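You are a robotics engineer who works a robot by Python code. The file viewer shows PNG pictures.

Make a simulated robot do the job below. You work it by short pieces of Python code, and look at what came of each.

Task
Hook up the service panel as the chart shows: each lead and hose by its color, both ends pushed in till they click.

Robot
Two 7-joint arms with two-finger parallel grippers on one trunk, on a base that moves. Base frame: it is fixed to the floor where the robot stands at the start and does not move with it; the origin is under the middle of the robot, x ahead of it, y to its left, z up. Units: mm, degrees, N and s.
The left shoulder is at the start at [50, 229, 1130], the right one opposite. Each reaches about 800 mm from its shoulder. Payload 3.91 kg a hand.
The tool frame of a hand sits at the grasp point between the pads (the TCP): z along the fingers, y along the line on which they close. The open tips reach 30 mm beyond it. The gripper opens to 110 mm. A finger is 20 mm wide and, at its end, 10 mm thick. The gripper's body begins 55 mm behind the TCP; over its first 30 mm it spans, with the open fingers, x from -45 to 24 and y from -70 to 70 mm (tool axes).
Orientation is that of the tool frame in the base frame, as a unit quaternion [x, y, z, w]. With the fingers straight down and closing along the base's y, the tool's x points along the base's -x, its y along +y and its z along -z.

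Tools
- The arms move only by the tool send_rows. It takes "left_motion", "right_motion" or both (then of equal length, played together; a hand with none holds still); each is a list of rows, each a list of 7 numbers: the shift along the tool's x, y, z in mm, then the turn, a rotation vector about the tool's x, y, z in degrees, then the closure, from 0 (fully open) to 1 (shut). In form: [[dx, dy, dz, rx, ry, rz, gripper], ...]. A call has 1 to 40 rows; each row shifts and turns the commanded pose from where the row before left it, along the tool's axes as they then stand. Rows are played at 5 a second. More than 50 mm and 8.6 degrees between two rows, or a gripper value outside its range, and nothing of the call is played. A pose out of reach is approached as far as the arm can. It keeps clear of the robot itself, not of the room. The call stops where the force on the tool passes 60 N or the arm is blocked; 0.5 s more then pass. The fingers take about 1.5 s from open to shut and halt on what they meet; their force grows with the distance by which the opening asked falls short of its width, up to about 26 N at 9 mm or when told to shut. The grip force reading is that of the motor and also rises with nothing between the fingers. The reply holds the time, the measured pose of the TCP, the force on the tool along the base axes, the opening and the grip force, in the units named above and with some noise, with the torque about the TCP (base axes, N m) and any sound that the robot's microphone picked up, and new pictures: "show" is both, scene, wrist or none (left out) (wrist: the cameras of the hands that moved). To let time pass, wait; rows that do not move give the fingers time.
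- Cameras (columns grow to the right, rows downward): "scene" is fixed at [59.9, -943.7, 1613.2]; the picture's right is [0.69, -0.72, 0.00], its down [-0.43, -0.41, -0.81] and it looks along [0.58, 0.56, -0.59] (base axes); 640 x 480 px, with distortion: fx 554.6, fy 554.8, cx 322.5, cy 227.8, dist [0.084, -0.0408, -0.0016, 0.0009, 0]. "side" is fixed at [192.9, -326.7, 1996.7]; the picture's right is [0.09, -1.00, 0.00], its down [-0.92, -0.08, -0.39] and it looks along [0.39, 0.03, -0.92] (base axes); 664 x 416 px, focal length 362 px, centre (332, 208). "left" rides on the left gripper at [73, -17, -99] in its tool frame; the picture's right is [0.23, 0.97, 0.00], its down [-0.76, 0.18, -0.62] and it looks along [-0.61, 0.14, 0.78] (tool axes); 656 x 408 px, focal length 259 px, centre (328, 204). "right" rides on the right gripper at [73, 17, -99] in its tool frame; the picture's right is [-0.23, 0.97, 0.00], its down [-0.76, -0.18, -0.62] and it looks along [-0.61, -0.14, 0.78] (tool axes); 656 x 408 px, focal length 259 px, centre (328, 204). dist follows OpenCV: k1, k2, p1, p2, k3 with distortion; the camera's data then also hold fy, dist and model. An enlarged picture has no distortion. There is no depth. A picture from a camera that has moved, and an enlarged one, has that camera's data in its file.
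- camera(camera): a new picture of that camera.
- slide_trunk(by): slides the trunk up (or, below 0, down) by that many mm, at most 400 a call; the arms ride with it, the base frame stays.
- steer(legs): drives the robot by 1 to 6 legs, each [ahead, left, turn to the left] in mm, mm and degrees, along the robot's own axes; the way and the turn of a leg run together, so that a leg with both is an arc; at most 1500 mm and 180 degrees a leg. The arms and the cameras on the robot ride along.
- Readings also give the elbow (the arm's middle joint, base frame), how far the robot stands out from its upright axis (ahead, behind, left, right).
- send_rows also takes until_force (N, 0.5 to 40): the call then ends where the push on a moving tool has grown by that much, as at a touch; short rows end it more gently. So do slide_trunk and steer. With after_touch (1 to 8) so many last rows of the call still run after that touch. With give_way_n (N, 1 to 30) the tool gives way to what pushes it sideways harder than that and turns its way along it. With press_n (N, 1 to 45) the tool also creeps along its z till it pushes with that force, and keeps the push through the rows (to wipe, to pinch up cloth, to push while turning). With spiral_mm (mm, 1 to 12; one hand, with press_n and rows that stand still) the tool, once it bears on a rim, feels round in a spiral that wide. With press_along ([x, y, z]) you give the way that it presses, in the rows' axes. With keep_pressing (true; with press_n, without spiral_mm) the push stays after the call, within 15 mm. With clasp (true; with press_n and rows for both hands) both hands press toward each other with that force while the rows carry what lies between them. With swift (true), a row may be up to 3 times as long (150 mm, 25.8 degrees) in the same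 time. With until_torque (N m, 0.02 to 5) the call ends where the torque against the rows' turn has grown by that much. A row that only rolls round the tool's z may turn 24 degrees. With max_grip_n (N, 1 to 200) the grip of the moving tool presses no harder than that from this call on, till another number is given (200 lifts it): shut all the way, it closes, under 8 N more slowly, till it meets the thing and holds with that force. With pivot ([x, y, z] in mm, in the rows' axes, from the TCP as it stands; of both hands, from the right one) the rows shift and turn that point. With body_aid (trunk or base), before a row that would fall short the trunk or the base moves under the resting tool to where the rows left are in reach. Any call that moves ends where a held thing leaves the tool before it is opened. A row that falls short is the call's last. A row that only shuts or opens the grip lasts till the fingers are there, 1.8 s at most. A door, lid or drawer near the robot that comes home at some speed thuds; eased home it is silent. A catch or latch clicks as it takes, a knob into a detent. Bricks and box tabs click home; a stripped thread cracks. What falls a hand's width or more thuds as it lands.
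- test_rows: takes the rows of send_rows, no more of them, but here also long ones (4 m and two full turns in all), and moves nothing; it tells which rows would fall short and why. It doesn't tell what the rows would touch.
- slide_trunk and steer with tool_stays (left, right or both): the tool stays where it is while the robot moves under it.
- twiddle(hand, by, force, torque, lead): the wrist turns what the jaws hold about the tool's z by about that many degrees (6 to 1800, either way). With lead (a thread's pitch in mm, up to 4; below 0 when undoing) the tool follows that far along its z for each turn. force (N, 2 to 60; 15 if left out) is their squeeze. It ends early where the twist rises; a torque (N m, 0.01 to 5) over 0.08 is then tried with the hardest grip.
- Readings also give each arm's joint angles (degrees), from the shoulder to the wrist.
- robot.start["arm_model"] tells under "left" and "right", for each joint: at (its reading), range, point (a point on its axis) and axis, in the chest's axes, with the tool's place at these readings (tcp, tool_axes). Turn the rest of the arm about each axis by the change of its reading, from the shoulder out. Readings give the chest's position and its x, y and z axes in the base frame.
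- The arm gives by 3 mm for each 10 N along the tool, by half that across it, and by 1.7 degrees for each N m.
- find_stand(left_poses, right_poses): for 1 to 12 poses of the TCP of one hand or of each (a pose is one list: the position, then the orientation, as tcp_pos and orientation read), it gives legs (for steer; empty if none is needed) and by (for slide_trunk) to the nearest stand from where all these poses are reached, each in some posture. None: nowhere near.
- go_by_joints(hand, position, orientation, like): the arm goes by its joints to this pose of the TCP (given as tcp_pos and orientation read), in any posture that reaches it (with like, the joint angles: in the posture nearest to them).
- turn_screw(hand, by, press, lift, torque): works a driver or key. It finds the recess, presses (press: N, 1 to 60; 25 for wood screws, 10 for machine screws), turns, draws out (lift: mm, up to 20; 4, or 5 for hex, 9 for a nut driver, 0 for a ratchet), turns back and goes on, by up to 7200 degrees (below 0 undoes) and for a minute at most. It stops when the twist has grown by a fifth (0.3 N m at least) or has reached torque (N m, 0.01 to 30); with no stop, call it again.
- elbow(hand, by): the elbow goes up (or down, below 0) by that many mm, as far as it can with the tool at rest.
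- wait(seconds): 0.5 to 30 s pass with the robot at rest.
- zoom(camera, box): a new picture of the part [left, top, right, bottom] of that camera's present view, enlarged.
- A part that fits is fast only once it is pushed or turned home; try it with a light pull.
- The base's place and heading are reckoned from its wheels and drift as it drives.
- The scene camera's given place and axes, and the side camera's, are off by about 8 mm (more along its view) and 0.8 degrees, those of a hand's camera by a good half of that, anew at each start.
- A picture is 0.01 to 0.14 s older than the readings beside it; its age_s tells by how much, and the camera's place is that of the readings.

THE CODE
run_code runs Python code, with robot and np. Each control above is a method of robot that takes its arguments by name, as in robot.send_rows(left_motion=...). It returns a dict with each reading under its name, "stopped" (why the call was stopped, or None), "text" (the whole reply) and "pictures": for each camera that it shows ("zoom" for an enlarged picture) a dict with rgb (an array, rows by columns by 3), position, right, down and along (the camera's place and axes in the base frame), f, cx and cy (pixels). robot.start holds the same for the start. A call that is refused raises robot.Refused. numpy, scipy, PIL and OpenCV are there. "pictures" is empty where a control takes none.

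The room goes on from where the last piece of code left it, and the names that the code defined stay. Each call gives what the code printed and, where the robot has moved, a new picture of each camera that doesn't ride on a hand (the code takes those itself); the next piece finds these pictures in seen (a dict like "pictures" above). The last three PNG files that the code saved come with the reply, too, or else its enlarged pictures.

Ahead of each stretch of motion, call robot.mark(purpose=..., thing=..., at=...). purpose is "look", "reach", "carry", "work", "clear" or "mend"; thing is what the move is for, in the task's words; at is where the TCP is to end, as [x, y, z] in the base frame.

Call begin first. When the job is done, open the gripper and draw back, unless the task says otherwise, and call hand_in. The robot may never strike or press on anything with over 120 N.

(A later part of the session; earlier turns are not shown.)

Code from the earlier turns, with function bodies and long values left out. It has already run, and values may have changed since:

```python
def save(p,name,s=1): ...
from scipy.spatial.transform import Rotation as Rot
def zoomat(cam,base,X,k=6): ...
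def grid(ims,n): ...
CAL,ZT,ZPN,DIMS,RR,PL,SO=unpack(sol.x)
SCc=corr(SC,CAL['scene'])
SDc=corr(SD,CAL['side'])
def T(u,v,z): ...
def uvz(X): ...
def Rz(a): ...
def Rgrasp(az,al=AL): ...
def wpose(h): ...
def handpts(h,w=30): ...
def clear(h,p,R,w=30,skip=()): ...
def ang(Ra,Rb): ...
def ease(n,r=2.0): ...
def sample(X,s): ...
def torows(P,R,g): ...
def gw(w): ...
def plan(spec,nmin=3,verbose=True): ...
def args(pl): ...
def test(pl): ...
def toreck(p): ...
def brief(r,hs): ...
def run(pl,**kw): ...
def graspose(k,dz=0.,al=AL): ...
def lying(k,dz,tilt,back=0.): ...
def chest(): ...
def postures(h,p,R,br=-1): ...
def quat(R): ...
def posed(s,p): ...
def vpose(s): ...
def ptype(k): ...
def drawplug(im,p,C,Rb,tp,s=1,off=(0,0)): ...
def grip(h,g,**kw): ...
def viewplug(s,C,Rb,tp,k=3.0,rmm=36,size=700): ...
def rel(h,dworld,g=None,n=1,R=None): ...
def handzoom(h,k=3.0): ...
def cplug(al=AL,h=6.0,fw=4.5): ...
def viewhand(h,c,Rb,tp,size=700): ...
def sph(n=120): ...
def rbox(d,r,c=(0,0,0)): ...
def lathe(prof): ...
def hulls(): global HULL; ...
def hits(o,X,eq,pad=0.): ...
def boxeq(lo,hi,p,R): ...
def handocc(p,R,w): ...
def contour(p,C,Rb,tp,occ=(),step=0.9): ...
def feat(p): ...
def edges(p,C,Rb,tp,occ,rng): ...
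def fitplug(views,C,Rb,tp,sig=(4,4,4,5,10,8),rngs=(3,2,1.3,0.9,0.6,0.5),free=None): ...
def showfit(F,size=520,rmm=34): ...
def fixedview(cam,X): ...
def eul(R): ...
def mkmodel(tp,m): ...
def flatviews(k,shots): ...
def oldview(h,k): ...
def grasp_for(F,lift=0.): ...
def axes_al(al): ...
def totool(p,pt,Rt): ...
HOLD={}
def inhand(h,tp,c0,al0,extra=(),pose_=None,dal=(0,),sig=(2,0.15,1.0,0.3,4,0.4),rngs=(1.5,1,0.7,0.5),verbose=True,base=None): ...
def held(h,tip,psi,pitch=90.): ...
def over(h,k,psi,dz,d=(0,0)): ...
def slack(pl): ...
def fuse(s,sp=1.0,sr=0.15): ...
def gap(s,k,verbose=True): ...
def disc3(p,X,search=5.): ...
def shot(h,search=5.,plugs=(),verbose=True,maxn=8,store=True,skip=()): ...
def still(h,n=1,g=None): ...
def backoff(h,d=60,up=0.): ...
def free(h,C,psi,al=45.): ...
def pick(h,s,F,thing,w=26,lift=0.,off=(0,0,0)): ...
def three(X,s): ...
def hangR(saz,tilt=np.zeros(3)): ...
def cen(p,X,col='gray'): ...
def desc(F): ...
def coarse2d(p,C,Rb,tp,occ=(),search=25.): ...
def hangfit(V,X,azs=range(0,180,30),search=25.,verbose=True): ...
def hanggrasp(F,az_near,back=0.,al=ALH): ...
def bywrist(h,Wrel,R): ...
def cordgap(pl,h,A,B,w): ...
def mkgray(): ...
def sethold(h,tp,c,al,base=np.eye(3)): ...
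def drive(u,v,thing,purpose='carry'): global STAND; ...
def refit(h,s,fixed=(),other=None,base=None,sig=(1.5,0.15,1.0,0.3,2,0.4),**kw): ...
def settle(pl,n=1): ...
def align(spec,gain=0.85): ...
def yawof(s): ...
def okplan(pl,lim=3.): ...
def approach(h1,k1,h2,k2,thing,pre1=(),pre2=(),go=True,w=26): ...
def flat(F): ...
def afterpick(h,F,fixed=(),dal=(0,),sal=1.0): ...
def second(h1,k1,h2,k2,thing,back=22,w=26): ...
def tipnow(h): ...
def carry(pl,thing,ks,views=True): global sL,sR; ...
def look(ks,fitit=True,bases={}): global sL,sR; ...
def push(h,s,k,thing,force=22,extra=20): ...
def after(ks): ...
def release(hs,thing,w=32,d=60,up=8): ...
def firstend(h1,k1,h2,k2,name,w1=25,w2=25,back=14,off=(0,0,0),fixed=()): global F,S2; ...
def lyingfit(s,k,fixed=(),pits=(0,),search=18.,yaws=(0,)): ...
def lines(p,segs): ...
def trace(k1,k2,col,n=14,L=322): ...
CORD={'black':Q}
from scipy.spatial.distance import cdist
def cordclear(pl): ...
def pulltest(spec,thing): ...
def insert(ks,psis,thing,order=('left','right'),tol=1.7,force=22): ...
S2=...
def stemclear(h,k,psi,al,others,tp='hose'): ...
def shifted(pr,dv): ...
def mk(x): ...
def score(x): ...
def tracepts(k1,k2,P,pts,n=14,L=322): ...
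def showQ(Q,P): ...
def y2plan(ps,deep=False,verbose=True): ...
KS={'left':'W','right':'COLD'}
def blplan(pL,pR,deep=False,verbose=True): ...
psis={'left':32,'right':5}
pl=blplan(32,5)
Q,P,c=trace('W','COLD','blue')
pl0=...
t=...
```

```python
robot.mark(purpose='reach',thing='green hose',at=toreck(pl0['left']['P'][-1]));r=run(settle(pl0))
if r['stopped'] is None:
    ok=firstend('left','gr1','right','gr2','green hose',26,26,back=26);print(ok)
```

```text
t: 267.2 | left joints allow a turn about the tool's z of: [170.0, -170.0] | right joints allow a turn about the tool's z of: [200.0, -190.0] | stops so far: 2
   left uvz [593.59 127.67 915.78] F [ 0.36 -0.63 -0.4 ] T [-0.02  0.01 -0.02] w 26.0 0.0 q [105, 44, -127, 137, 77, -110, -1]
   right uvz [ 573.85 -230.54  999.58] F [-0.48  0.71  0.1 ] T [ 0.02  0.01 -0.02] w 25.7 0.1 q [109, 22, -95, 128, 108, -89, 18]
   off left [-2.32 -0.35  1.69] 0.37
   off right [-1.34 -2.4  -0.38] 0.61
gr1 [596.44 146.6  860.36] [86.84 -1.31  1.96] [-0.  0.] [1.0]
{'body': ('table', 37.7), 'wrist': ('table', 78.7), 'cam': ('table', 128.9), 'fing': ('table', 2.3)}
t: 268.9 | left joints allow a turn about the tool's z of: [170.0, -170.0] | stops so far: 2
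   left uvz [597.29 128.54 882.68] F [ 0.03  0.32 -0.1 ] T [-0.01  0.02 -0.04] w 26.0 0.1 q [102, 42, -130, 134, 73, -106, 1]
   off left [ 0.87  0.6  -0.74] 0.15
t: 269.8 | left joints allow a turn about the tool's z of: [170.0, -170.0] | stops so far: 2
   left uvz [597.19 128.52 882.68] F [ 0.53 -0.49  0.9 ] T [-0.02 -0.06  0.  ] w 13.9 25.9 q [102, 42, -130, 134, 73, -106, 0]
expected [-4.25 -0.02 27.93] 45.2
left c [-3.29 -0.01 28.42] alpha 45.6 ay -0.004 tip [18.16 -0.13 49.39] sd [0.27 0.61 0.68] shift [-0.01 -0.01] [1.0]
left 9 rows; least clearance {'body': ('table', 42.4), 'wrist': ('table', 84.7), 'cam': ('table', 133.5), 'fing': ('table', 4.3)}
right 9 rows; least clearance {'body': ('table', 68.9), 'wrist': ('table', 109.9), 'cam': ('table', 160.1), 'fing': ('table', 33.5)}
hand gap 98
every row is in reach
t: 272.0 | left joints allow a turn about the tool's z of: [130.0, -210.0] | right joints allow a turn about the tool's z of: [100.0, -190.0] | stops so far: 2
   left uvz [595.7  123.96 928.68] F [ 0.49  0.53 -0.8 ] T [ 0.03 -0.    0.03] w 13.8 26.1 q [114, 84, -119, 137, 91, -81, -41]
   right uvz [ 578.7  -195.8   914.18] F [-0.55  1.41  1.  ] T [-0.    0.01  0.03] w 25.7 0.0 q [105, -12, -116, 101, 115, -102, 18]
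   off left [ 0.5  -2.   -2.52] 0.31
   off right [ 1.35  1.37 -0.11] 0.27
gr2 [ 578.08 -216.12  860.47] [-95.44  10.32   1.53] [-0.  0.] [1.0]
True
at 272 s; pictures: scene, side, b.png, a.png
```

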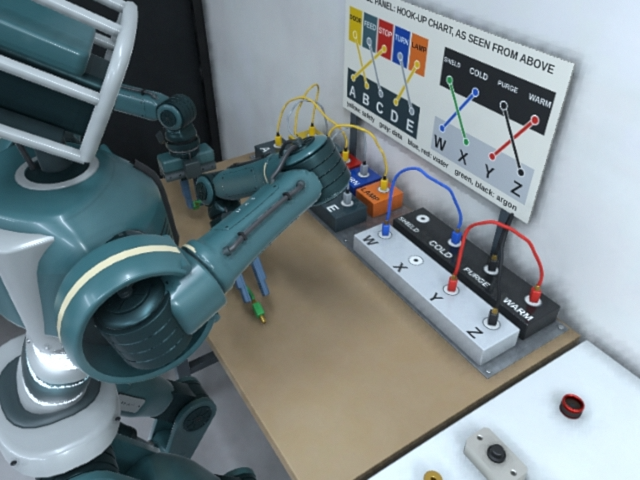

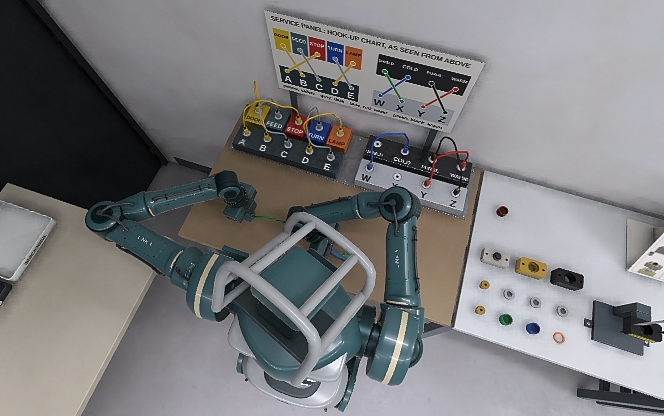

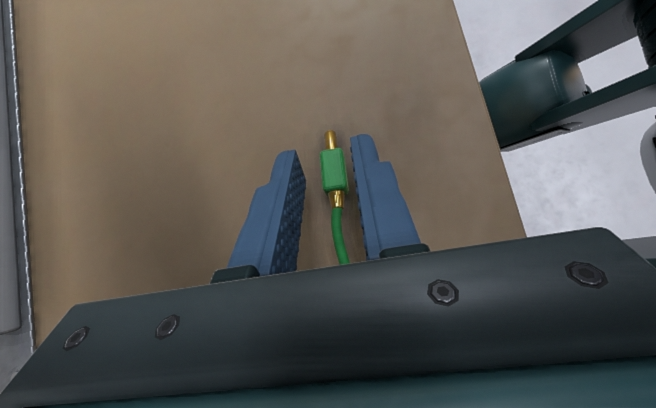

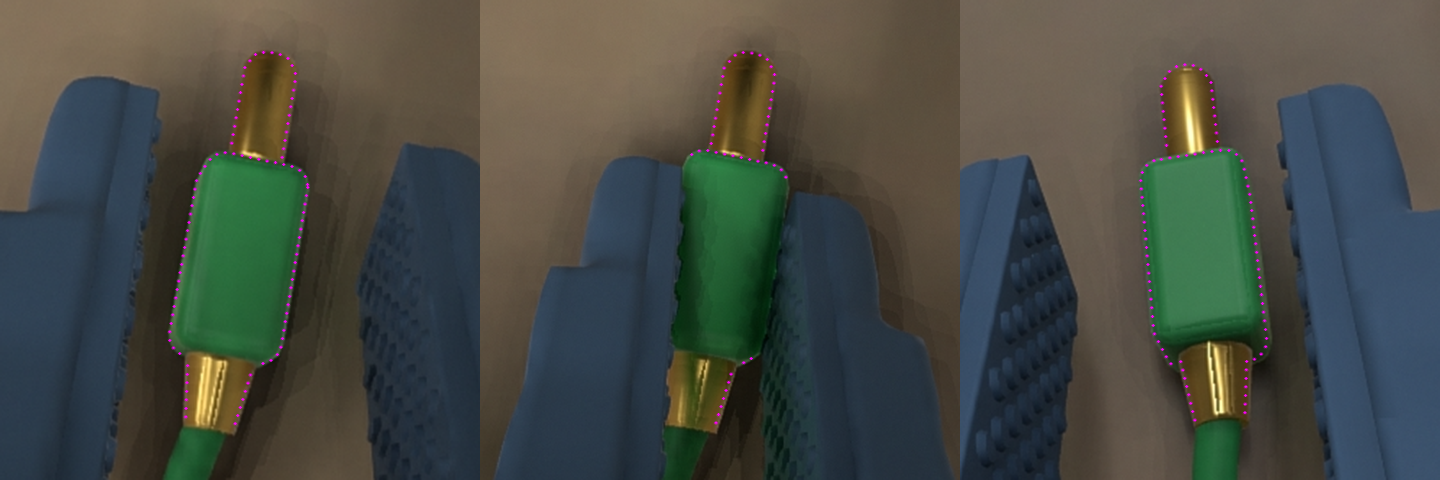

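```python
F=lyingfit(S2,'gr2',fixed=['scene'],pits=(0,7,14));ims=showfit(F,480)
e=eul(F['R']);yaw=Rot.from_matrix(F['R']).as_euler('ZYX',degrees=True)[0];R=Rgrasp(yaw,45+float(np.clip(e[1]-2,0,12)));p=F['C']-R@np.array([-1.5,0,29.5])
cl=clear('right',p,R,26);print(e,uvz(p),cl)
pl=plan({'right':dict(start=fuse(S2),wps=[(p,R)],g=gw(26),n=4)},verbose=False)
if cl['fing'][1]>2 and min(F['score'])>0.9 and 'every' in test(pl)['text']:
    robot.mark(purpose='reach',thing='green hose, right plug',at=toreck(p));r=run(pl,until_force=6)
    if r['stopped'] is None:
        grip('right',1.0);Fr=afterpick('right',F,['scene'],dal=(-3,0,3),sal=4);ims+=showfit(Fr,480)
save(grid(ims,2),'a.png')
print(tipnow('left'),tipnow('right'))
Q,P,c=trace('W','COLD','blue');print(c,np.round([uvz(q) for q in Q]).tolist());CORD['blue']=Q
Q,P,c=trace('D','LAMP','yellow');print(c,np.round([uvz(q) for q in Q]).tolist());CORD['yellow2']=Q
```

```text
gr2 [ 577.99 -215.93  861.14] [-95.25  11.33   1.27] [-0.   -0.   -0.46 -0.84] [1.0, 1.0]
[-95.25  11.33   1.27] [ 579.45 -200.01  885.98] {'body': ('table', 51.6), 'wrist': ('table', 98.0), 'cam': ('table', 139.9), 'fing': ('table', 2.9)}
every row is in reach
t: 273.8 | right joints allow a turn about the tool's z of: [160.0, -190.0] | stops so far: 2
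   right uvz [ 578.13 -202.1   886.68] F [-0.14  0.17 -0.6 ] T [ 0.01  0.   -0.02] w 25.7 0.1 q [103, -7, -117, 106, 109, -93, 20]
   off right [-0.8  -1.28  0.21] 0.18
t: 274.3 | right joints allow a turn about the tool's z of: [160.0, -190.0] | stops so far: 2
   right uvz [ 578.13 -202.1   886.68] F [ 0.05 -0.19  0.2 ] T [-0.02  0.04 -0.05] w 14.1 25.5 q [103, -7, -117, 106, 110, -93, 20]
expected [-3.1  -0.43 30.85] 42.9
right c [-2.23 -0.16 29.81] alpha 42.3 ay 0.002 tip [17.97 -0.1  51.99] sd [0.29 0.5  0.7 ] shift [-0.18  0.01 -0.52 -0.14] [1.0, 0.99]
[596.82 137.9  877.57] [ 574.4  -246.04  855.64]
10.97811653871136 [[892.0, -195.0, 936.0], [895.0, -194.0, 959.0], [897.0, -192.0, 982.0], [900.0, -191.0, 1004.0], [906.0, -193.0, 1026.0], [915.0, -202.0, 1045.0], [926.0, -218.0, 1057.0], [938.0, -237.0, 1058.0], [950.0, -255.0, 1050.0], [963.0, -270.0, 1038.0], [974.0, -281.0, 1022.0], [984.0, -289.0, 1003.0], [992.0, -293.0, 981.0], [996.0, -295.0, 959.0], [997.0, -295.0, 936.0]]
95.47800580603871 [[892.0, 25.0, 936.0], [897.0, 29.0, 960.0], [901.0, 36.0, 983.0], [902.0, 40.0, 1005.0], [906.0, 39.0, 1028.0], [913.0, 28.0, 1046.0], [924.0, 12.0, 1057.0], [938.0, -7.0, 1060.0], [952.0, -24.0, 1054.0], [965.0, -37.0, 1041.0], [975.0, -47.0, 1023.0], [984.0, -53.0, 1003.0], [992.0, -56.0, 981.0], [996.0, -56.0, 959.0], [997.0, -55.0, 936.0]]
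at 274 s; pictures: scene, side, a.png
```

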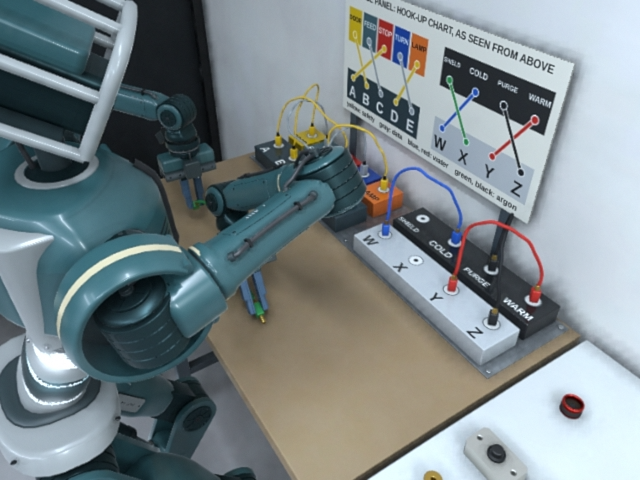

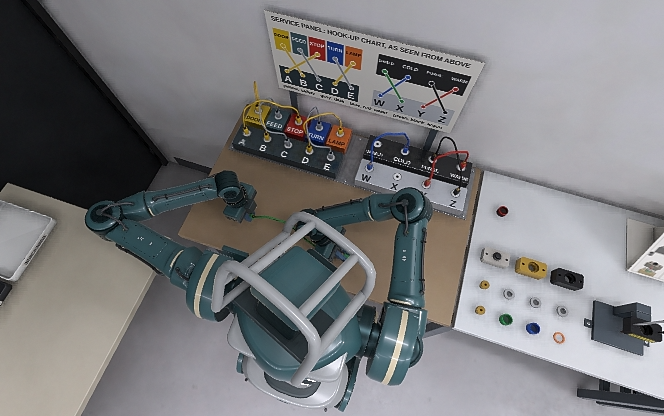

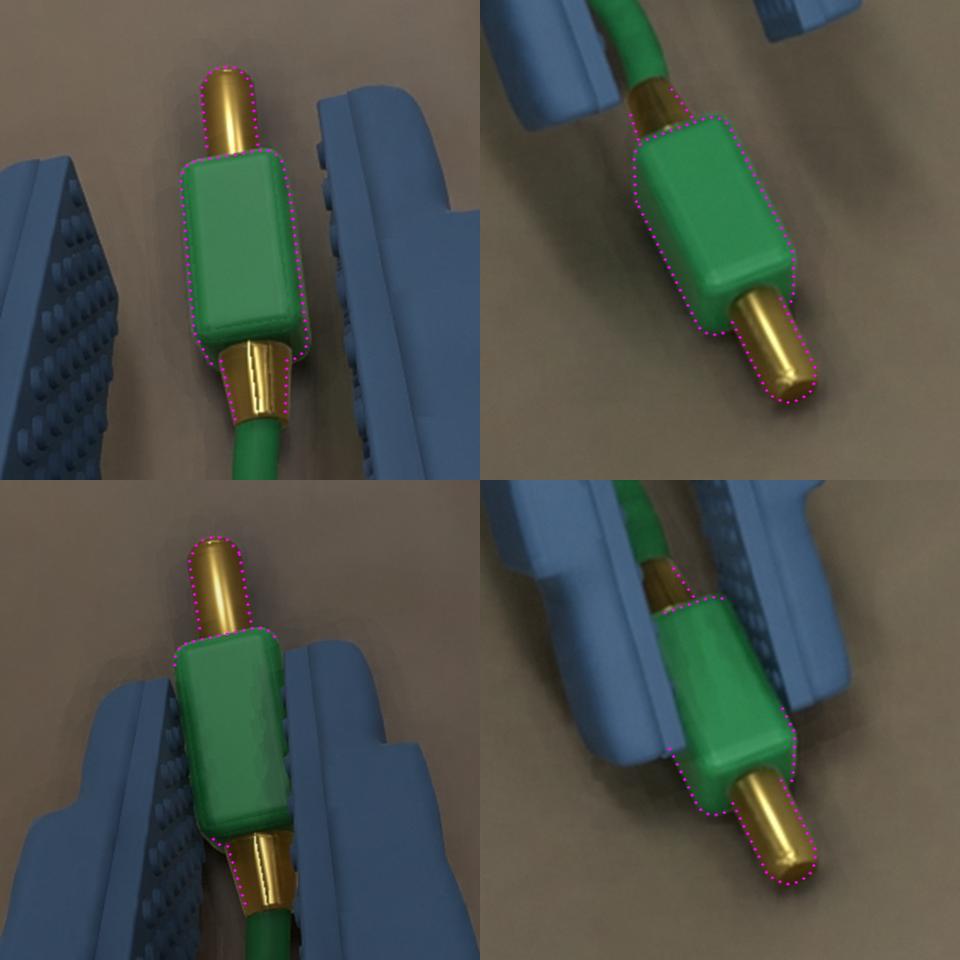

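```python
KS={'left':'SHIELD','right':'X'}
for ps in (35,40,45,50,55,60,65):
    p,R=over('left','SHIELD',ps,-16);q={'left':dict(P=[p],R=[R])};print(ps,clear('left',p,R,32));cordclear(q)
for ps in (-10,0,10,20):
    p,R=over('right','X',ps,-16);q={'right':dict(P=[p],R=[R])};print(ps,clear('right',p,R,32));cordclear(q)
```

```text
35 {'body': ('W', 10.8), 'wrist': ('E', 57.8), 'cam': ('panel', 24.4), 'fing': ('panel', 3.4)}
left cords {'gray2': (55, 0), 'yellow2': (53, 0), 'blue': (3, 0)}
40 {'body': ('W', 10.8), 'wrist': ('E', 54.0), 'cam': ('panel', 24.4), 'fing': ('panel', 3.4)}
left cords {'gray2': (40, 0), 'yellow2': (45, 0), 'blue': (4, 0)}
45 {'body': ('W', 13.4), 'wrist': ('E', 52.9), 'cam': ('E', 14.8), 'fing': ('panel', 3.4)}
left cords {'gray2': (26, 0), 'yellow2': (37, 0), 'blue': (10, 0)}
50 {'body': ('W', 19.6), 'wrist': ('E', 49.3), 'cam': ('E', 4.3), 'fing': ('panel', 3.4)}
left cords {'gray2': (12, 0), 'yellow2': (28, 0), 'blue': (16, 0)}
55 {'body': ('chart', 21.5), 'wrist': ('E', 48.5), 'cam': ('E', -0.0), 'fing': ('panel', 3.4)}
left cords {'gray2': (4, 0), 'yellow2': (19, 0), 'blue': (22, 0)}
60 {'body': ('chart', 15.6), 'wrist': ('E', 51.0), 'cam': ('E', -1.7), 'fing': ('panel', 3.4)}
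left cords {'gray2': (4, 0), 'yellow2': (11, 0), 'blue': (28, 0)}
65 {'body': ('chart', 9.9), 'wrist': ('chart', 44.3), 'cam': ('E', -4.0), 'fing': ('panel', 3.4)}
left cords {'gray2': (4, 0), 'yellow2': (3, 0), 'blue': (33, 0)}
-10 {'body': ('W', 57.9), 'wrist': ('panel', 109.8), 'cam': ('table', 80.3), 'fing': ('panel', 5.6)}
right cords {'blue': (55, 0)}
0 {'body': ('panel', 62.4), 'wrist': ('panel', 112.5), 'cam': ('table', 80.3), 'fing': ('panel', 5.6)}
right cords {}
10 {'body': ('Y', 58.0), 'wrist': ('panel', 109.8), 'cam': ('table', 80.3), 'fing': ('panel', 5.6)}
right cords {'red': (51, 0)}
20 {'body': ('Y', 46.6), 'wrist': ('Y', 101.3), 'cam': ('table', 80.3), 'fing': ('panel', 5.6)}
right cords {'red': (40, 0)}
at 274 s; pictures: none, as the robot has not moved
```

```python
psis={'left':44,'right':5}
def grplan(deep=False,verbose=True):
    pL,pR=psis['left'],psis['right']
    return plan({'left':dict(wps=[held('left',T(605,100,920),80,70),held('left',T(700,-10,990),58,90),held('left',T(860,-115,1040),46),held('left',T(975,-180,1030),pL),held('left',T(996,-193,975),pL),over('left','SHIELD',pL,-28 if deep else 9)]),
         'right':dict(wps=[held('right',T(578,-240,900),88,40),held('right',T(650,-272,965),50,82),held('right',T(790,-295,1015),pR+8),held('right',T(880,-296,1005),pR),held('right',T(892,-295,960),pR),over('right','X',pR,-28 if deep else 10)])},verbose=verbose)
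test(grplan(True,False))
pl=grplan();slack(pl);cordclear(pl);print(okplan(pl))
for h in pl: print(np.round([uvz(p+R@HOLD[h]['tip']) for p,R in zip(pl[h]['P'],pl[h]['R'])]).astype(int).tolist())
```

```text
every row is in reach
left 23 rows; least clearance {'body': ('chart', 34.9), 'wrist': ('E', 73.5), 'cam': ('E', 25.8), 'fing': ('panel', 28.4)}
right 23 rows; least clearance {'body': ('table', 59.0), 'wrist': ('table', 106.4), 'cam': ('table', 106.3), 'fing': ('table', 8.0)}
hand gap 85
cable needed [306, 305, 302, 299, 297, 293, 287, 282, 278, 275, 274, 274, 275, 271, 262, 254, 246, 239, 226, 203, 187, 181, 180, 180] pin clearance [3, 5, 14, 25, 37, 48, 56, 63, 71, 80, 89, 99, 109, 119, 128, 138, 133, 125, 116, 109, 80, 45, 18, 9]
left cords {'gray2': (35, 23), 'yellow2': (36, 22), 'blue': (7, 22)}
right cords {}
every row is in reach
True
[[597, 138, 878], [597, 135, 880], [599, 128, 888], [601, 118, 899], [604, 107, 911], [613, 91, 924], [631, 69, 939], [651, 45, 954], [672, 21, 969], [695, -2, 984], [721, -23, 996], [750, -43, 1006], [779, -62, 1015], [808, -81, 1024], [838, -100, 1032], [868, -119, 1037], [899, -137, 1036], [930, -155, 1034], [959, -171, 1027], [980, -183, 1008], [992, -190, 978], [996, -194, 943], [997, -195, 916], [997, -195, 907]]
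[[574, -246, 856], [575, -246, 858], [575, -245, 866], [576, -244, 878], [577, -242, 890], [580, -242, 901], [588, -245, 909], [596, -249, 916], [606, -253, 924], [615, -257, 933], [625, -261, 942], [636, -266, 951], [648, -270, 962], [669, -275, 972], [696, -279, 981], [724, -283, 991], [752, -288, 1001], [780, -293, 1010], [815, -295, 1012], [854, -296, 1007], [882, -296, 987], [891, -295, 949], [892, -295, 918], [892, -295, 908]]
at 274 s; pictures: scene, side
```

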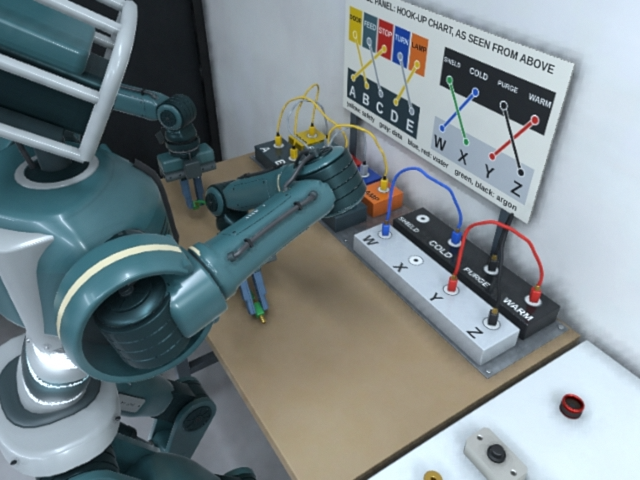

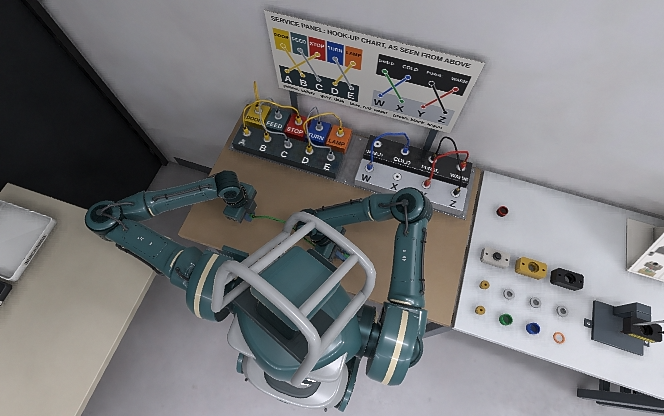

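```python
psis['left']=45;pl=grplan();cordclear(pl)
if okplan(pl): carry(pl,'green hose to SHIELD and X',KS)
```

```text
left 23 rows; least clearance {'body': ('chart', 33.7), 'wrist': ('E', 72.7), 'cam': ('E', 24.0), 'fing': ('panel', 28.4)}
right 23 rows; least clearance {'body': ('table', 59.0), 'wrist': ('table', 106.4), 'cam': ('table', 106.3), 'fing': ('table', 8.0)}
hand gap 86
left cords {'gray2': (32, 23), 'yellow2': (34, 22), 'blue': (8, 22)}
right cords {}
every row is in reach
t: 279.4 | left joints allow a turn about the tool's z of: [170.0, -200.0] | right joints allow a turn about the tool's z of: [180.0, -270.0] | stops so far: 2
   left uvz [ 980.56 -178.02  956.58] F [-0.29 -0.07 -0.9 ] T [ 0.   -0.02 -0.04] w 13.8 26.2 q [93, 12, -106, 57, 104, -33, -4]
   right uvz [ 871.88 -296.55  957.08] F [-0.03 -0.73 -0.6 ] T [ 0.01  0.02 -0.05] w 14.0 25.8 q [99, 36, -108, 105, 51, -60, 79]
   off left [-1.09  0.34  2.47] 0.2
   off right [ 1.2   0.52 -1.59] 0.42
left SHIELD:1.002/1.0 X:0.982/0.6 COLD:1.009/0.6 
right X:1.003/1.0 W:1.005/0.7 Y:1.002/0.7 SHIELD:1.004/1.0 PURGE:1.005/0.7 
left c [-3.15  0.03 28.47] alpha 46.0 ay 0.0 tip [18.44  0.03 49.3 ] sd [0.22 0.44 0.66] shift [ 0.03 -0.  ] [1.0]
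left SHIELD tip-socket [-0.61  0.24 10.01] axis [-0.34  0.24] seen
right c [-2.1  -0.16 29.42] alpha 42.6 ay 0.003 tip [18.19 -0.08 51.52] sd [0.27 0.44 0.63] shift [-0.16  0.03] [1.0]
right X tip-socket [0.81 0.56 8.75] axis [0.1  0.25] seen
at 279 s; pictures: scene, side, a.png, b.png
```

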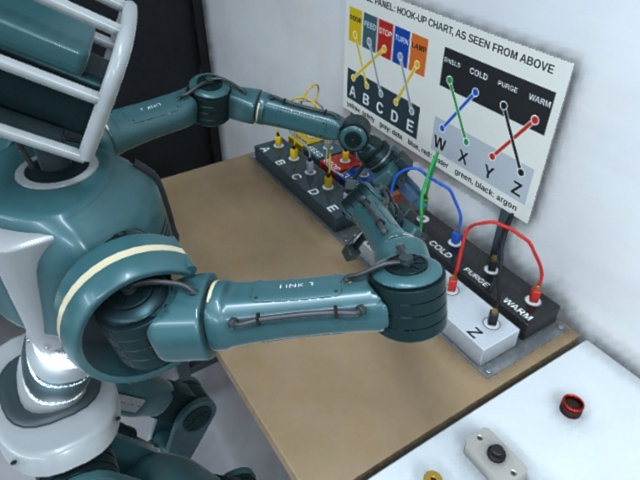

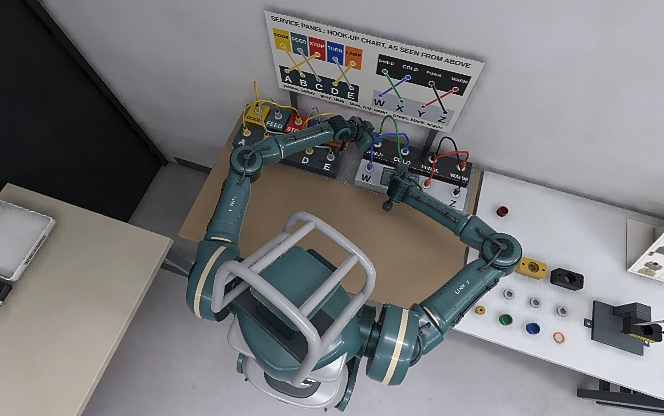

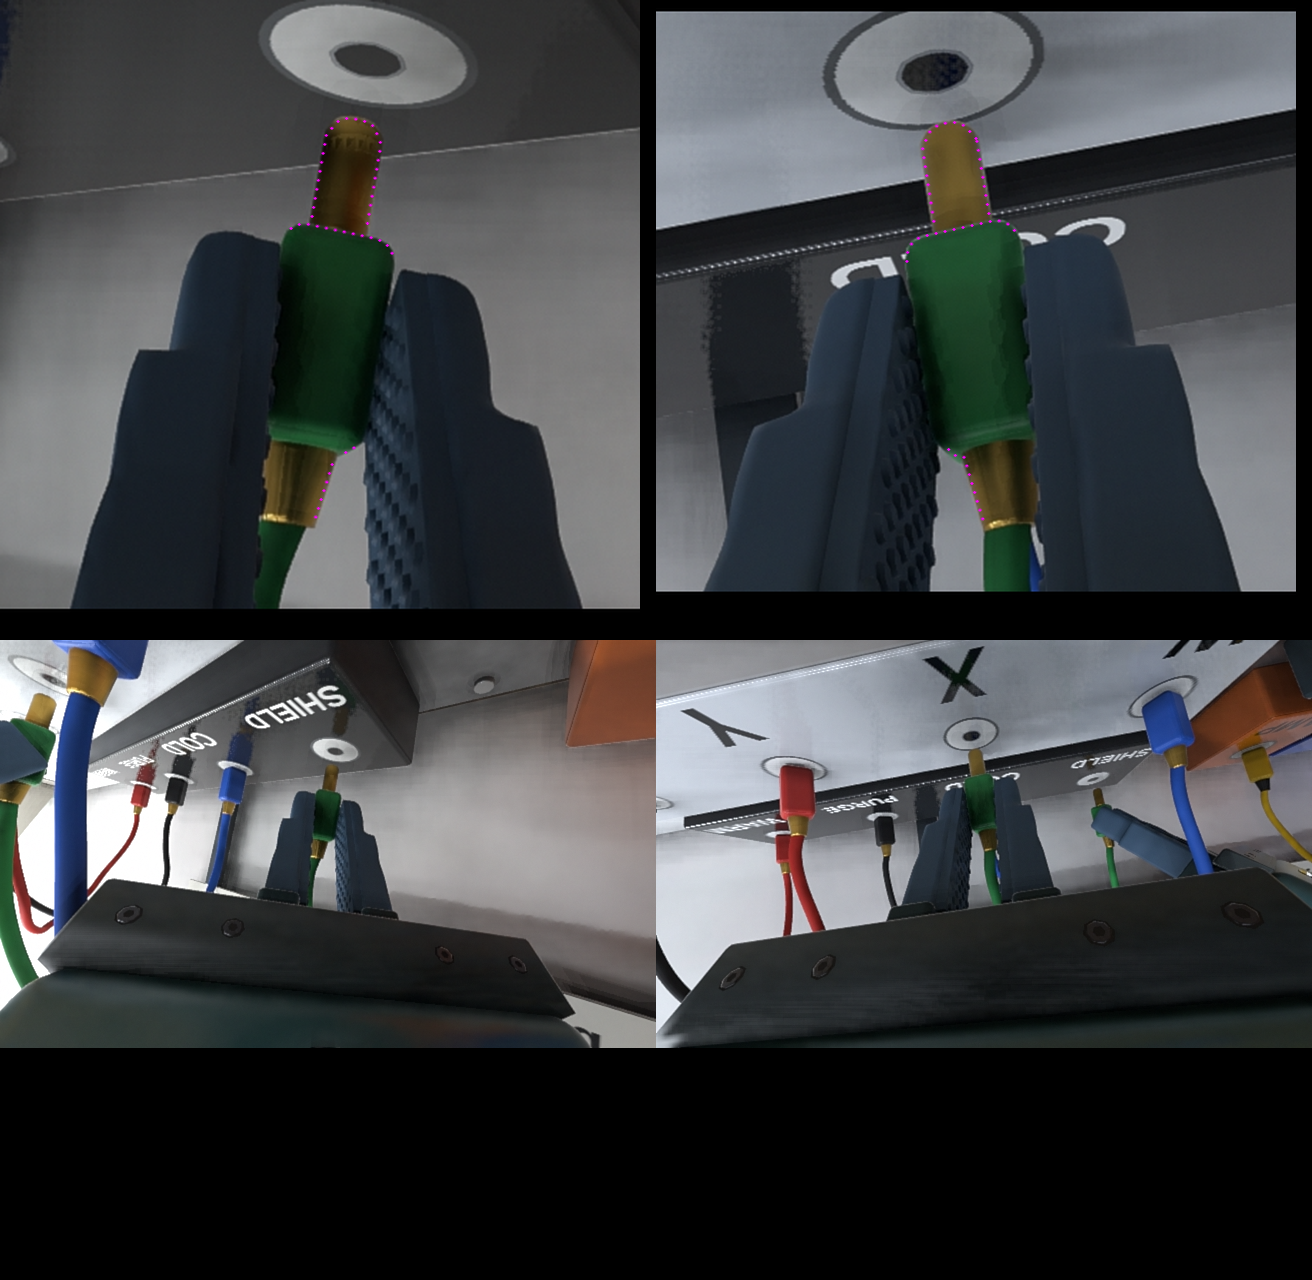

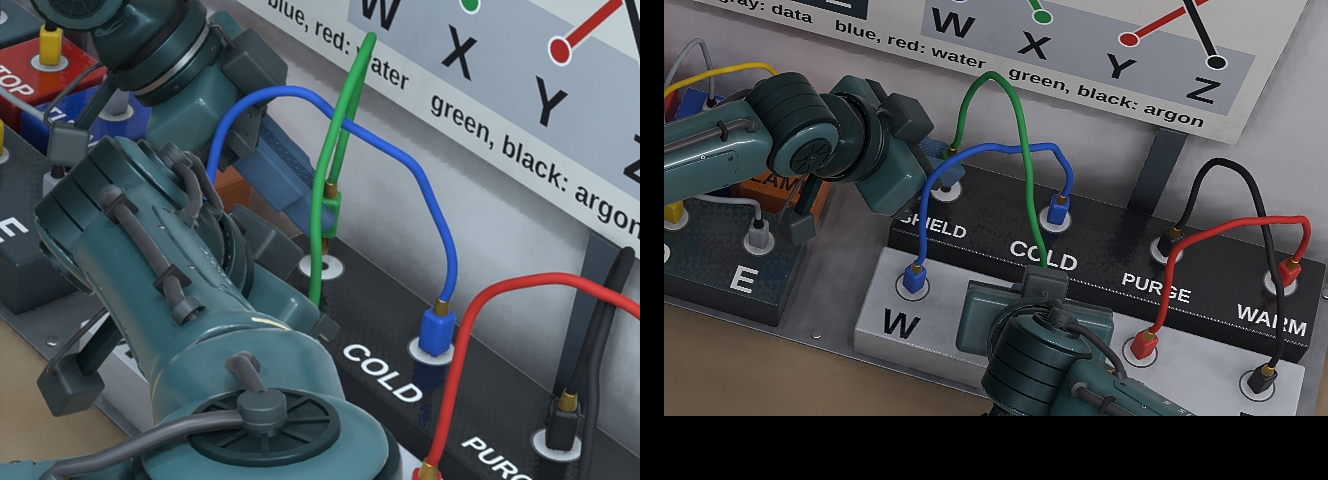

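```python
if insert(KS,psis,'green hose',tol=1.9):
    pulltest(KS,'green hose')
after(KS)
```

```text
left SHIELD tip-socket [-0.56  0.23  9.99] axis [-0.34  0.22] seen
t: 282.2 | left joints allow a turn about the tool's z of: [160.0, -200.0] | heard: snap | stops so far: 2 | stopped in row 11 (left hand): the force on the tool changed by as much as was asked; the commanded pose now lies on the row's line, as far along as the tool got
   left uvz [ 981.73 -179.32  930.15] F [-2.68  1.71  3.1 ] T [ 0.01 -0.01 -0.03] w 13.8 26.2 q [90, 12, -106, 55, 103, -30, -5]
left SHIELD tip-socket [  0.26  -0.52 -16.07] axis [ 0.   -0.32] NOT SEEN
right X tip-socket [0.17 0.53 9.4 ] axis [0.07 0.26] seen
t: 285.0 | right joints allow a turn about the tool's z of: [170.0, -280.0] | heard: snap | stops so far: 2 | stopped in row 11 (right hand): the force on the tool changed by as much as was asked; the commanded pose now lies on the row's line, as far along as the tool got
   right uvz [ 872.11 -296.86  932.15] F [ 1.19 -0.23  0.6 ] T [ 0.   -0.01 -0.01] w 14.0 26.1 q [95, 36, -108, 104, 45, -60, 81]
right X tip-socket [  2.15   0.17 -16.84] axis [1.04 0.19] NOT SEEN
t: 285.8 | left joints allow a turn about the tool's z of: [170.0, -200.0] | right joints allow a turn about the tool's z of: [180.0, -280.0] | stops so far: 2
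   left uvz [ 982.   -179.57  930.45] F [-0.59 -1.79 -5.  ] T [-0.02  0.15 -0.08] w 13.8 26.5 q [90, 12, -106, 56, 103, -31, -5]
   right uvz [ 872.3  -296.81  932.25] F [ 4.71  0.94 -3.6 ] T [ 0.08 -0.12  0.04] w 14.0 26.2 q [96, 36, -108, 104, 47, -60, 80]
left SHIELD tip-socket [  0.14  -0.45 -15.81] axis [-0.29  0.14] NOT SEEN
right X tip-socket [  1.98   0.13 -16.89] axis [-0.08  0.37] seen
at 286 s; pictures: scene, side, a.png
```

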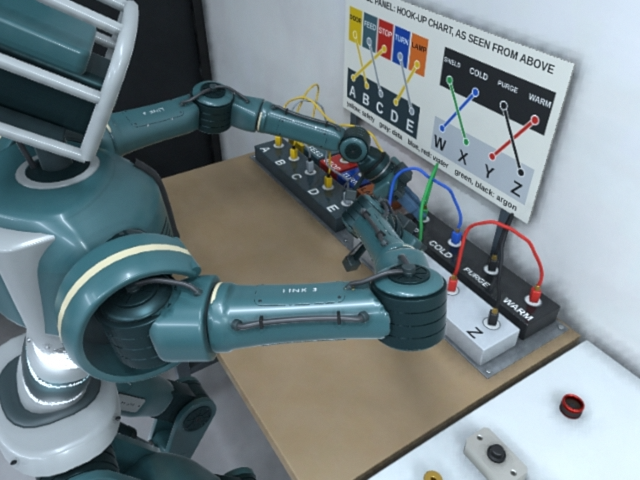

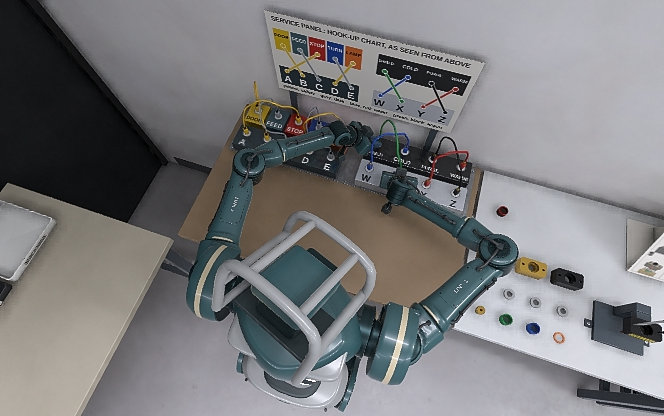

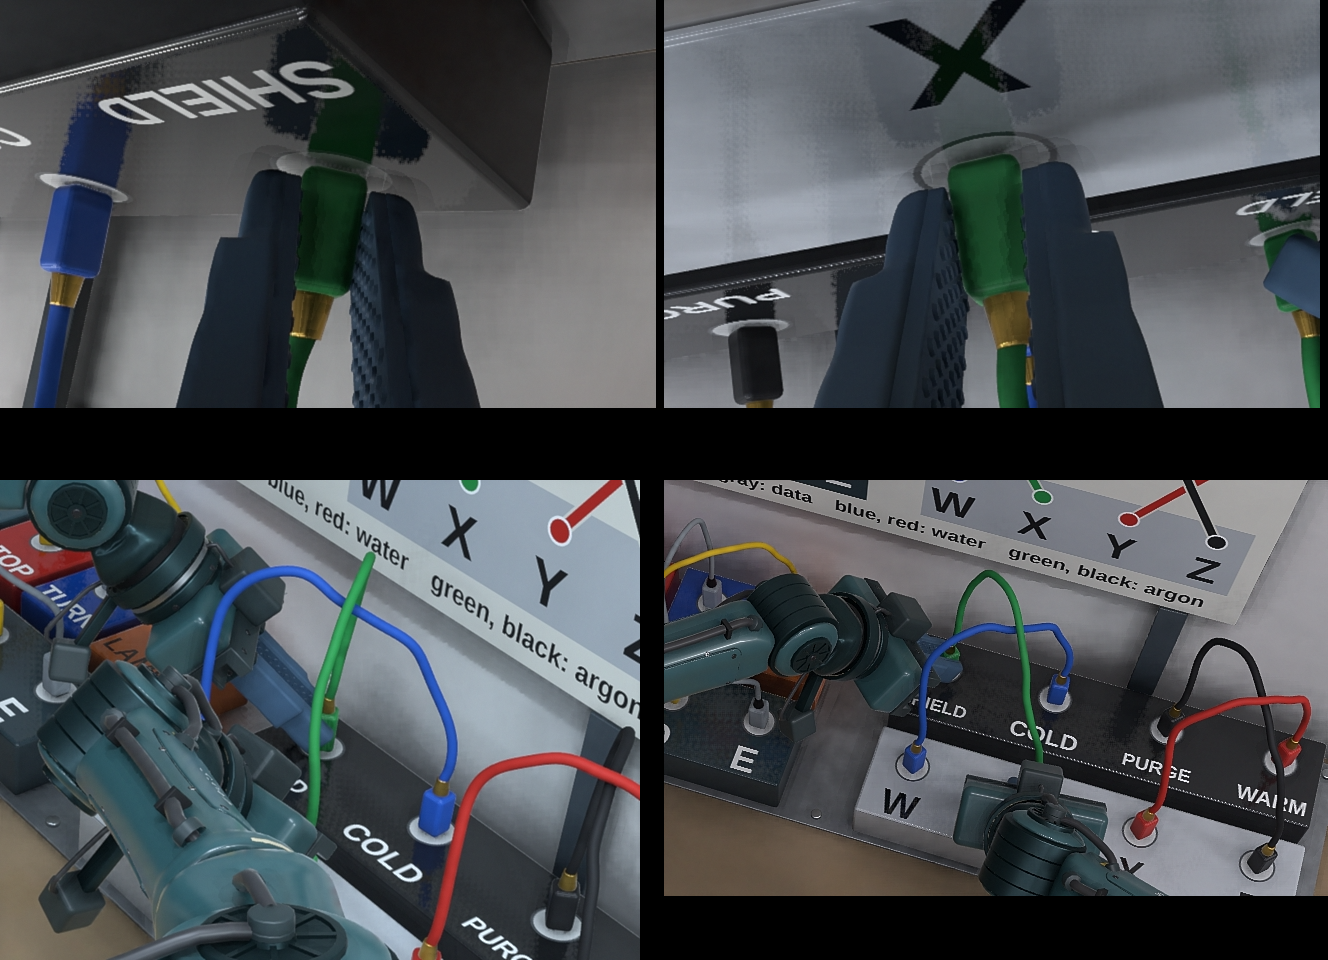

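```python
Q,P,c=trace('SHIELD','X','green');print(c,np.round([uvz(q) for q in Q[::2]]).tolist());CORD['green']=Q
pL,RL=wpose('left');pR,RR=wpose('right')
def exitplan(a,b,verbose=True):
    return plan({'left':dict(wps=[backoff('left',*a),backoff('left',*b),(T(860,-95,1120),RL),(T(740,0,1090),RL)],g=gw(32)),
         'right':dict(wps=[backoff('right',65,6),(T(735,-345,1050),Rz(15)@RR)],g=gw(32))},verbose=verbose)
def rowclear(pl,h):
    Hp=np.concatenate(list(handpts(h,32).values()))
    for nm,Q in CORD.items():
        Qd=np.concatenate([np.linspace(Q[i],Q[i+1],4) for i in range(len(Q)-1)]);d=[int(cdist(P+Hp@R.T,Qd).min()) for P,R in zip(pl[h]['P'],pl[h]['R'])]
        if min(d)<45: print('  ',h,nm,d)
for a,b in (((30,30),(50,115)),((35,20),(60,100)),((25,40),(45,130))):
    q=exitplan(a,b);rowclear(q,'left')
rowclear(q,'right');test(q)
```

```text
10.218845909786454 [[997.0, -195.0, 936.0], [1002.0, -197.0, 982.0], [1000.0, -208.0, 1026.0], [976.0, -231.0, 1056.0], [939.0, -256.0, 1053.0], [910.0, -275.0, 1023.0], [896.0, -289.0, 981.0], [892.0, -295.0, 936.0]]
left 13 rows; least clearance {'body': ('W', 22.6), 'wrist': ('E', 58.6), 'cam': ('E', 14.2), 'fing': ('SHIELD', 4.0)}
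right 13 rows; least clearance {'body': ('X', 60.1), 'wrist': ('panel', 113.9), 'cam': ('table', 82.5), 'fing': ('X', 6.0)}
hand gap 85
   left gray2 [27, 27, 32, 48, 75, 101, 117, 122, 128, 117, 109, 112, 123, 128]
   left yellow2 [37, 36, 33, 35, 47, 63, 73, 87, 93, 99, 109, 122, 135, 140]
   left blue [10, 9, 8, 22, 37, 34, 43, 70, 102, 132, 162, 195, 221, 230]
   left green [26, 19, 17, 27, 36, 50, 80, 116, 152, 186, 221, 257, 284, 293]
left 13 rows; least clearance {'body': ('W', 22.3), 'wrist': ('E', 57.7), 'cam': ('E', 13.8), 'fing': ('SHIELD', 3.4)}
right 13 rows; least clearance {'body': ('X', 60.1), 'wrist': ('panel', 113.9), 'cam': ('table', 82.5), 'fing': ('X', 6.0)}
hand gap 85
   left gray2 [27, 26, 31, 44, 69, 95, 114, 121, 127, 117, 109, 113, 123, 128]
   left yellow2 [37, 36, 33, 33, 42, 56, 69, 87, 93, 99, 109, 122, 135, 140]
   left blue [10, 10, 9, 24, 38, 33, 44, 73, 105, 134, 163, 196, 222, 230]
   left green [26, 19, 19, 31, 43, 56, 86, 120, 155, 188, 223, 258, 284, 293]
left 13 rows; least clearance {'body': ('W', 22.9), 'wrist': ('E', 59.4), 'cam': ('E', 14.6), 'fing': ('SHIELD', 4.3)}
right 13 rows; least clearance {'body': ('X', 60.1), 'wrist': ('panel', 113.9), 'cam': ('table', 82.5), 'fing': ('X', 6.0)}
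hand gap 85
   left gray2 [27, 27, 34, 52, 79, 107, 121, 125, 130, 118, 109, 112, 123, 128]
   left yellow2 [37, 36, 34, 37, 52, 70, 78, 88, 92, 98, 108, 122, 135, 140]
   left blue [10, 9, 8, 22, 37, 35, 43, 69, 100, 130, 161, 195, 221, 230]
   left green [26, 18, 16, 24, 32, 45, 76, 112, 149, 184, 220, 256, 284, 293]
   right green [26, 23, 17, 21, 30, 41, 55, 70, 86, 102, 119, 136, 149, 153]
every row is in reach
at 286 s; pictures: scene, side, 2023_zoom.png, 2024_zoom.png
```

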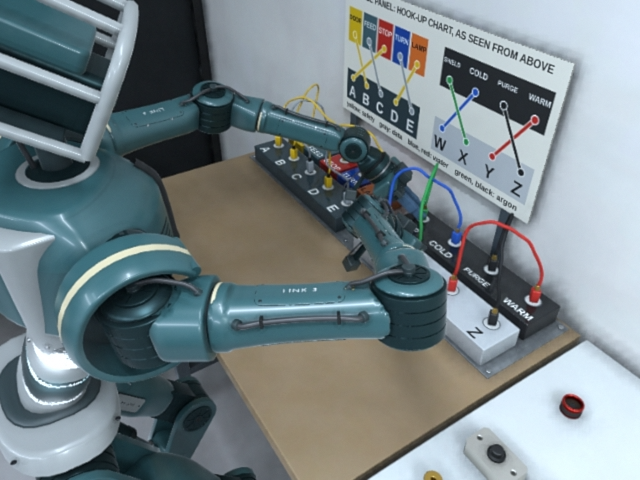

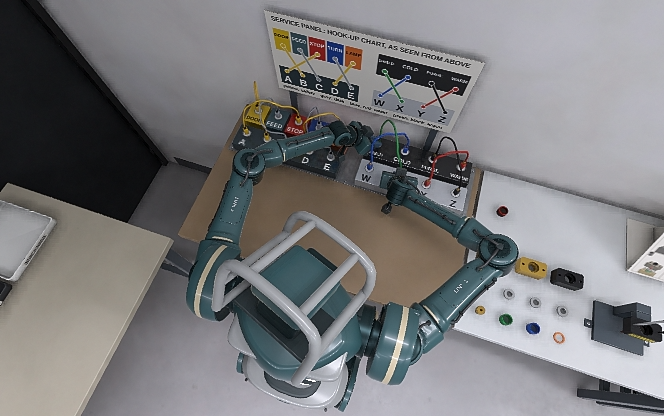

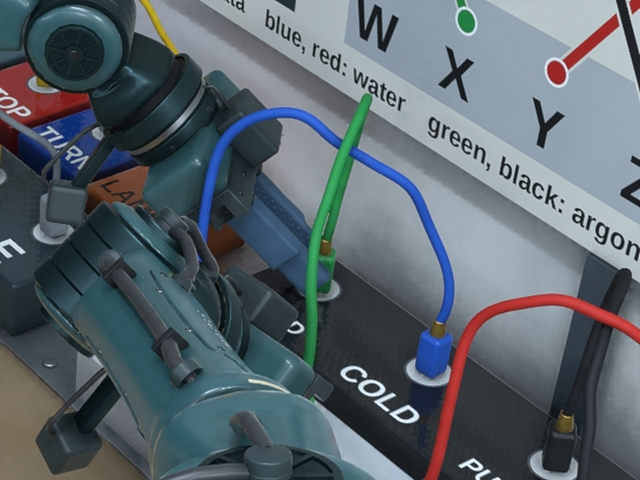

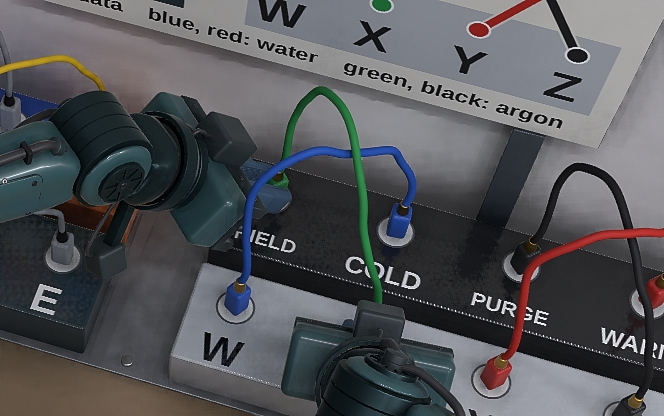

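```python
pl=exitplan((35,20),(60,100))
if okplan(pl):
    for h in pl: pl[h]['rows']=still(h,1,gw(32))+pl[h]['rows']
    robot.mark(purpose='clear',thing='green hose',at=toreck(pl['left']['P'][-1]));run(settle(pl))
XL=(SO['STOP']+SO['C'])/2+[0,0,50];XR=(SO['COLD']+SO['Y'])/2+[0,0,50]
save(grid([zoomat('side',SDc,XL,4.5)['rgb'],zoomat('side',SDc,XR,4.5)['rgb'],zoomat('scene',SCc,XL,3.5)['rgb'],zoomat('scene',SCc,XR,2.8)['rgb']],2),'a.png')
save(grid([robot.camera(camera=h)['pictures'][h]['rgb'] for h in ('left','right')],2),'b.png')
save(zoomat('scene',SCc,T(1042,-120,1150),2.2),'c.png',2)
```

```text
left 13 rows; least clearance {'body': ('W', 22.3), 'wrist': ('E', 57.7), 'cam': ('E', 13.8), 'fing': ('SHIELD', 3.4)}
right 13 rows; least clearance {'body': ('X', 60.1), 'wrist': ('panel', 113.9), 'cam': ('table', 82.5), 'fing': ('X', 6.0)}
hand gap 85
every row is in reach
t: 290.2 | left joints allow a turn about the tool's z of: [190.0, -150.0] | right joints allow a turn about the tool's z of: [110.0, -240.0] | stops so far: 2
   left uvz [ 738.9    -0.75 1092.25] F [0.29 0.07 0.1 ] T [-0.    0.02 -0.05] w 32.2 0.0 q [124, 68, -109, 127, 96, -48, 17]
   right uvz [ 732.86 -346.8  1053.35] F [0.08 0.53 0.4 ] T [ 0.06 -0.03  0.  ] w 31.8 0.2 q [114, 64, -102, 136, 68, -64, 60]
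   off left [-1.55 -0.23  2.25] 0.39
   off right [-2.08 -1.77  2.5 ] 0.38
at 290 s; pictures: scene, side, a.png, b.png, c.png
```

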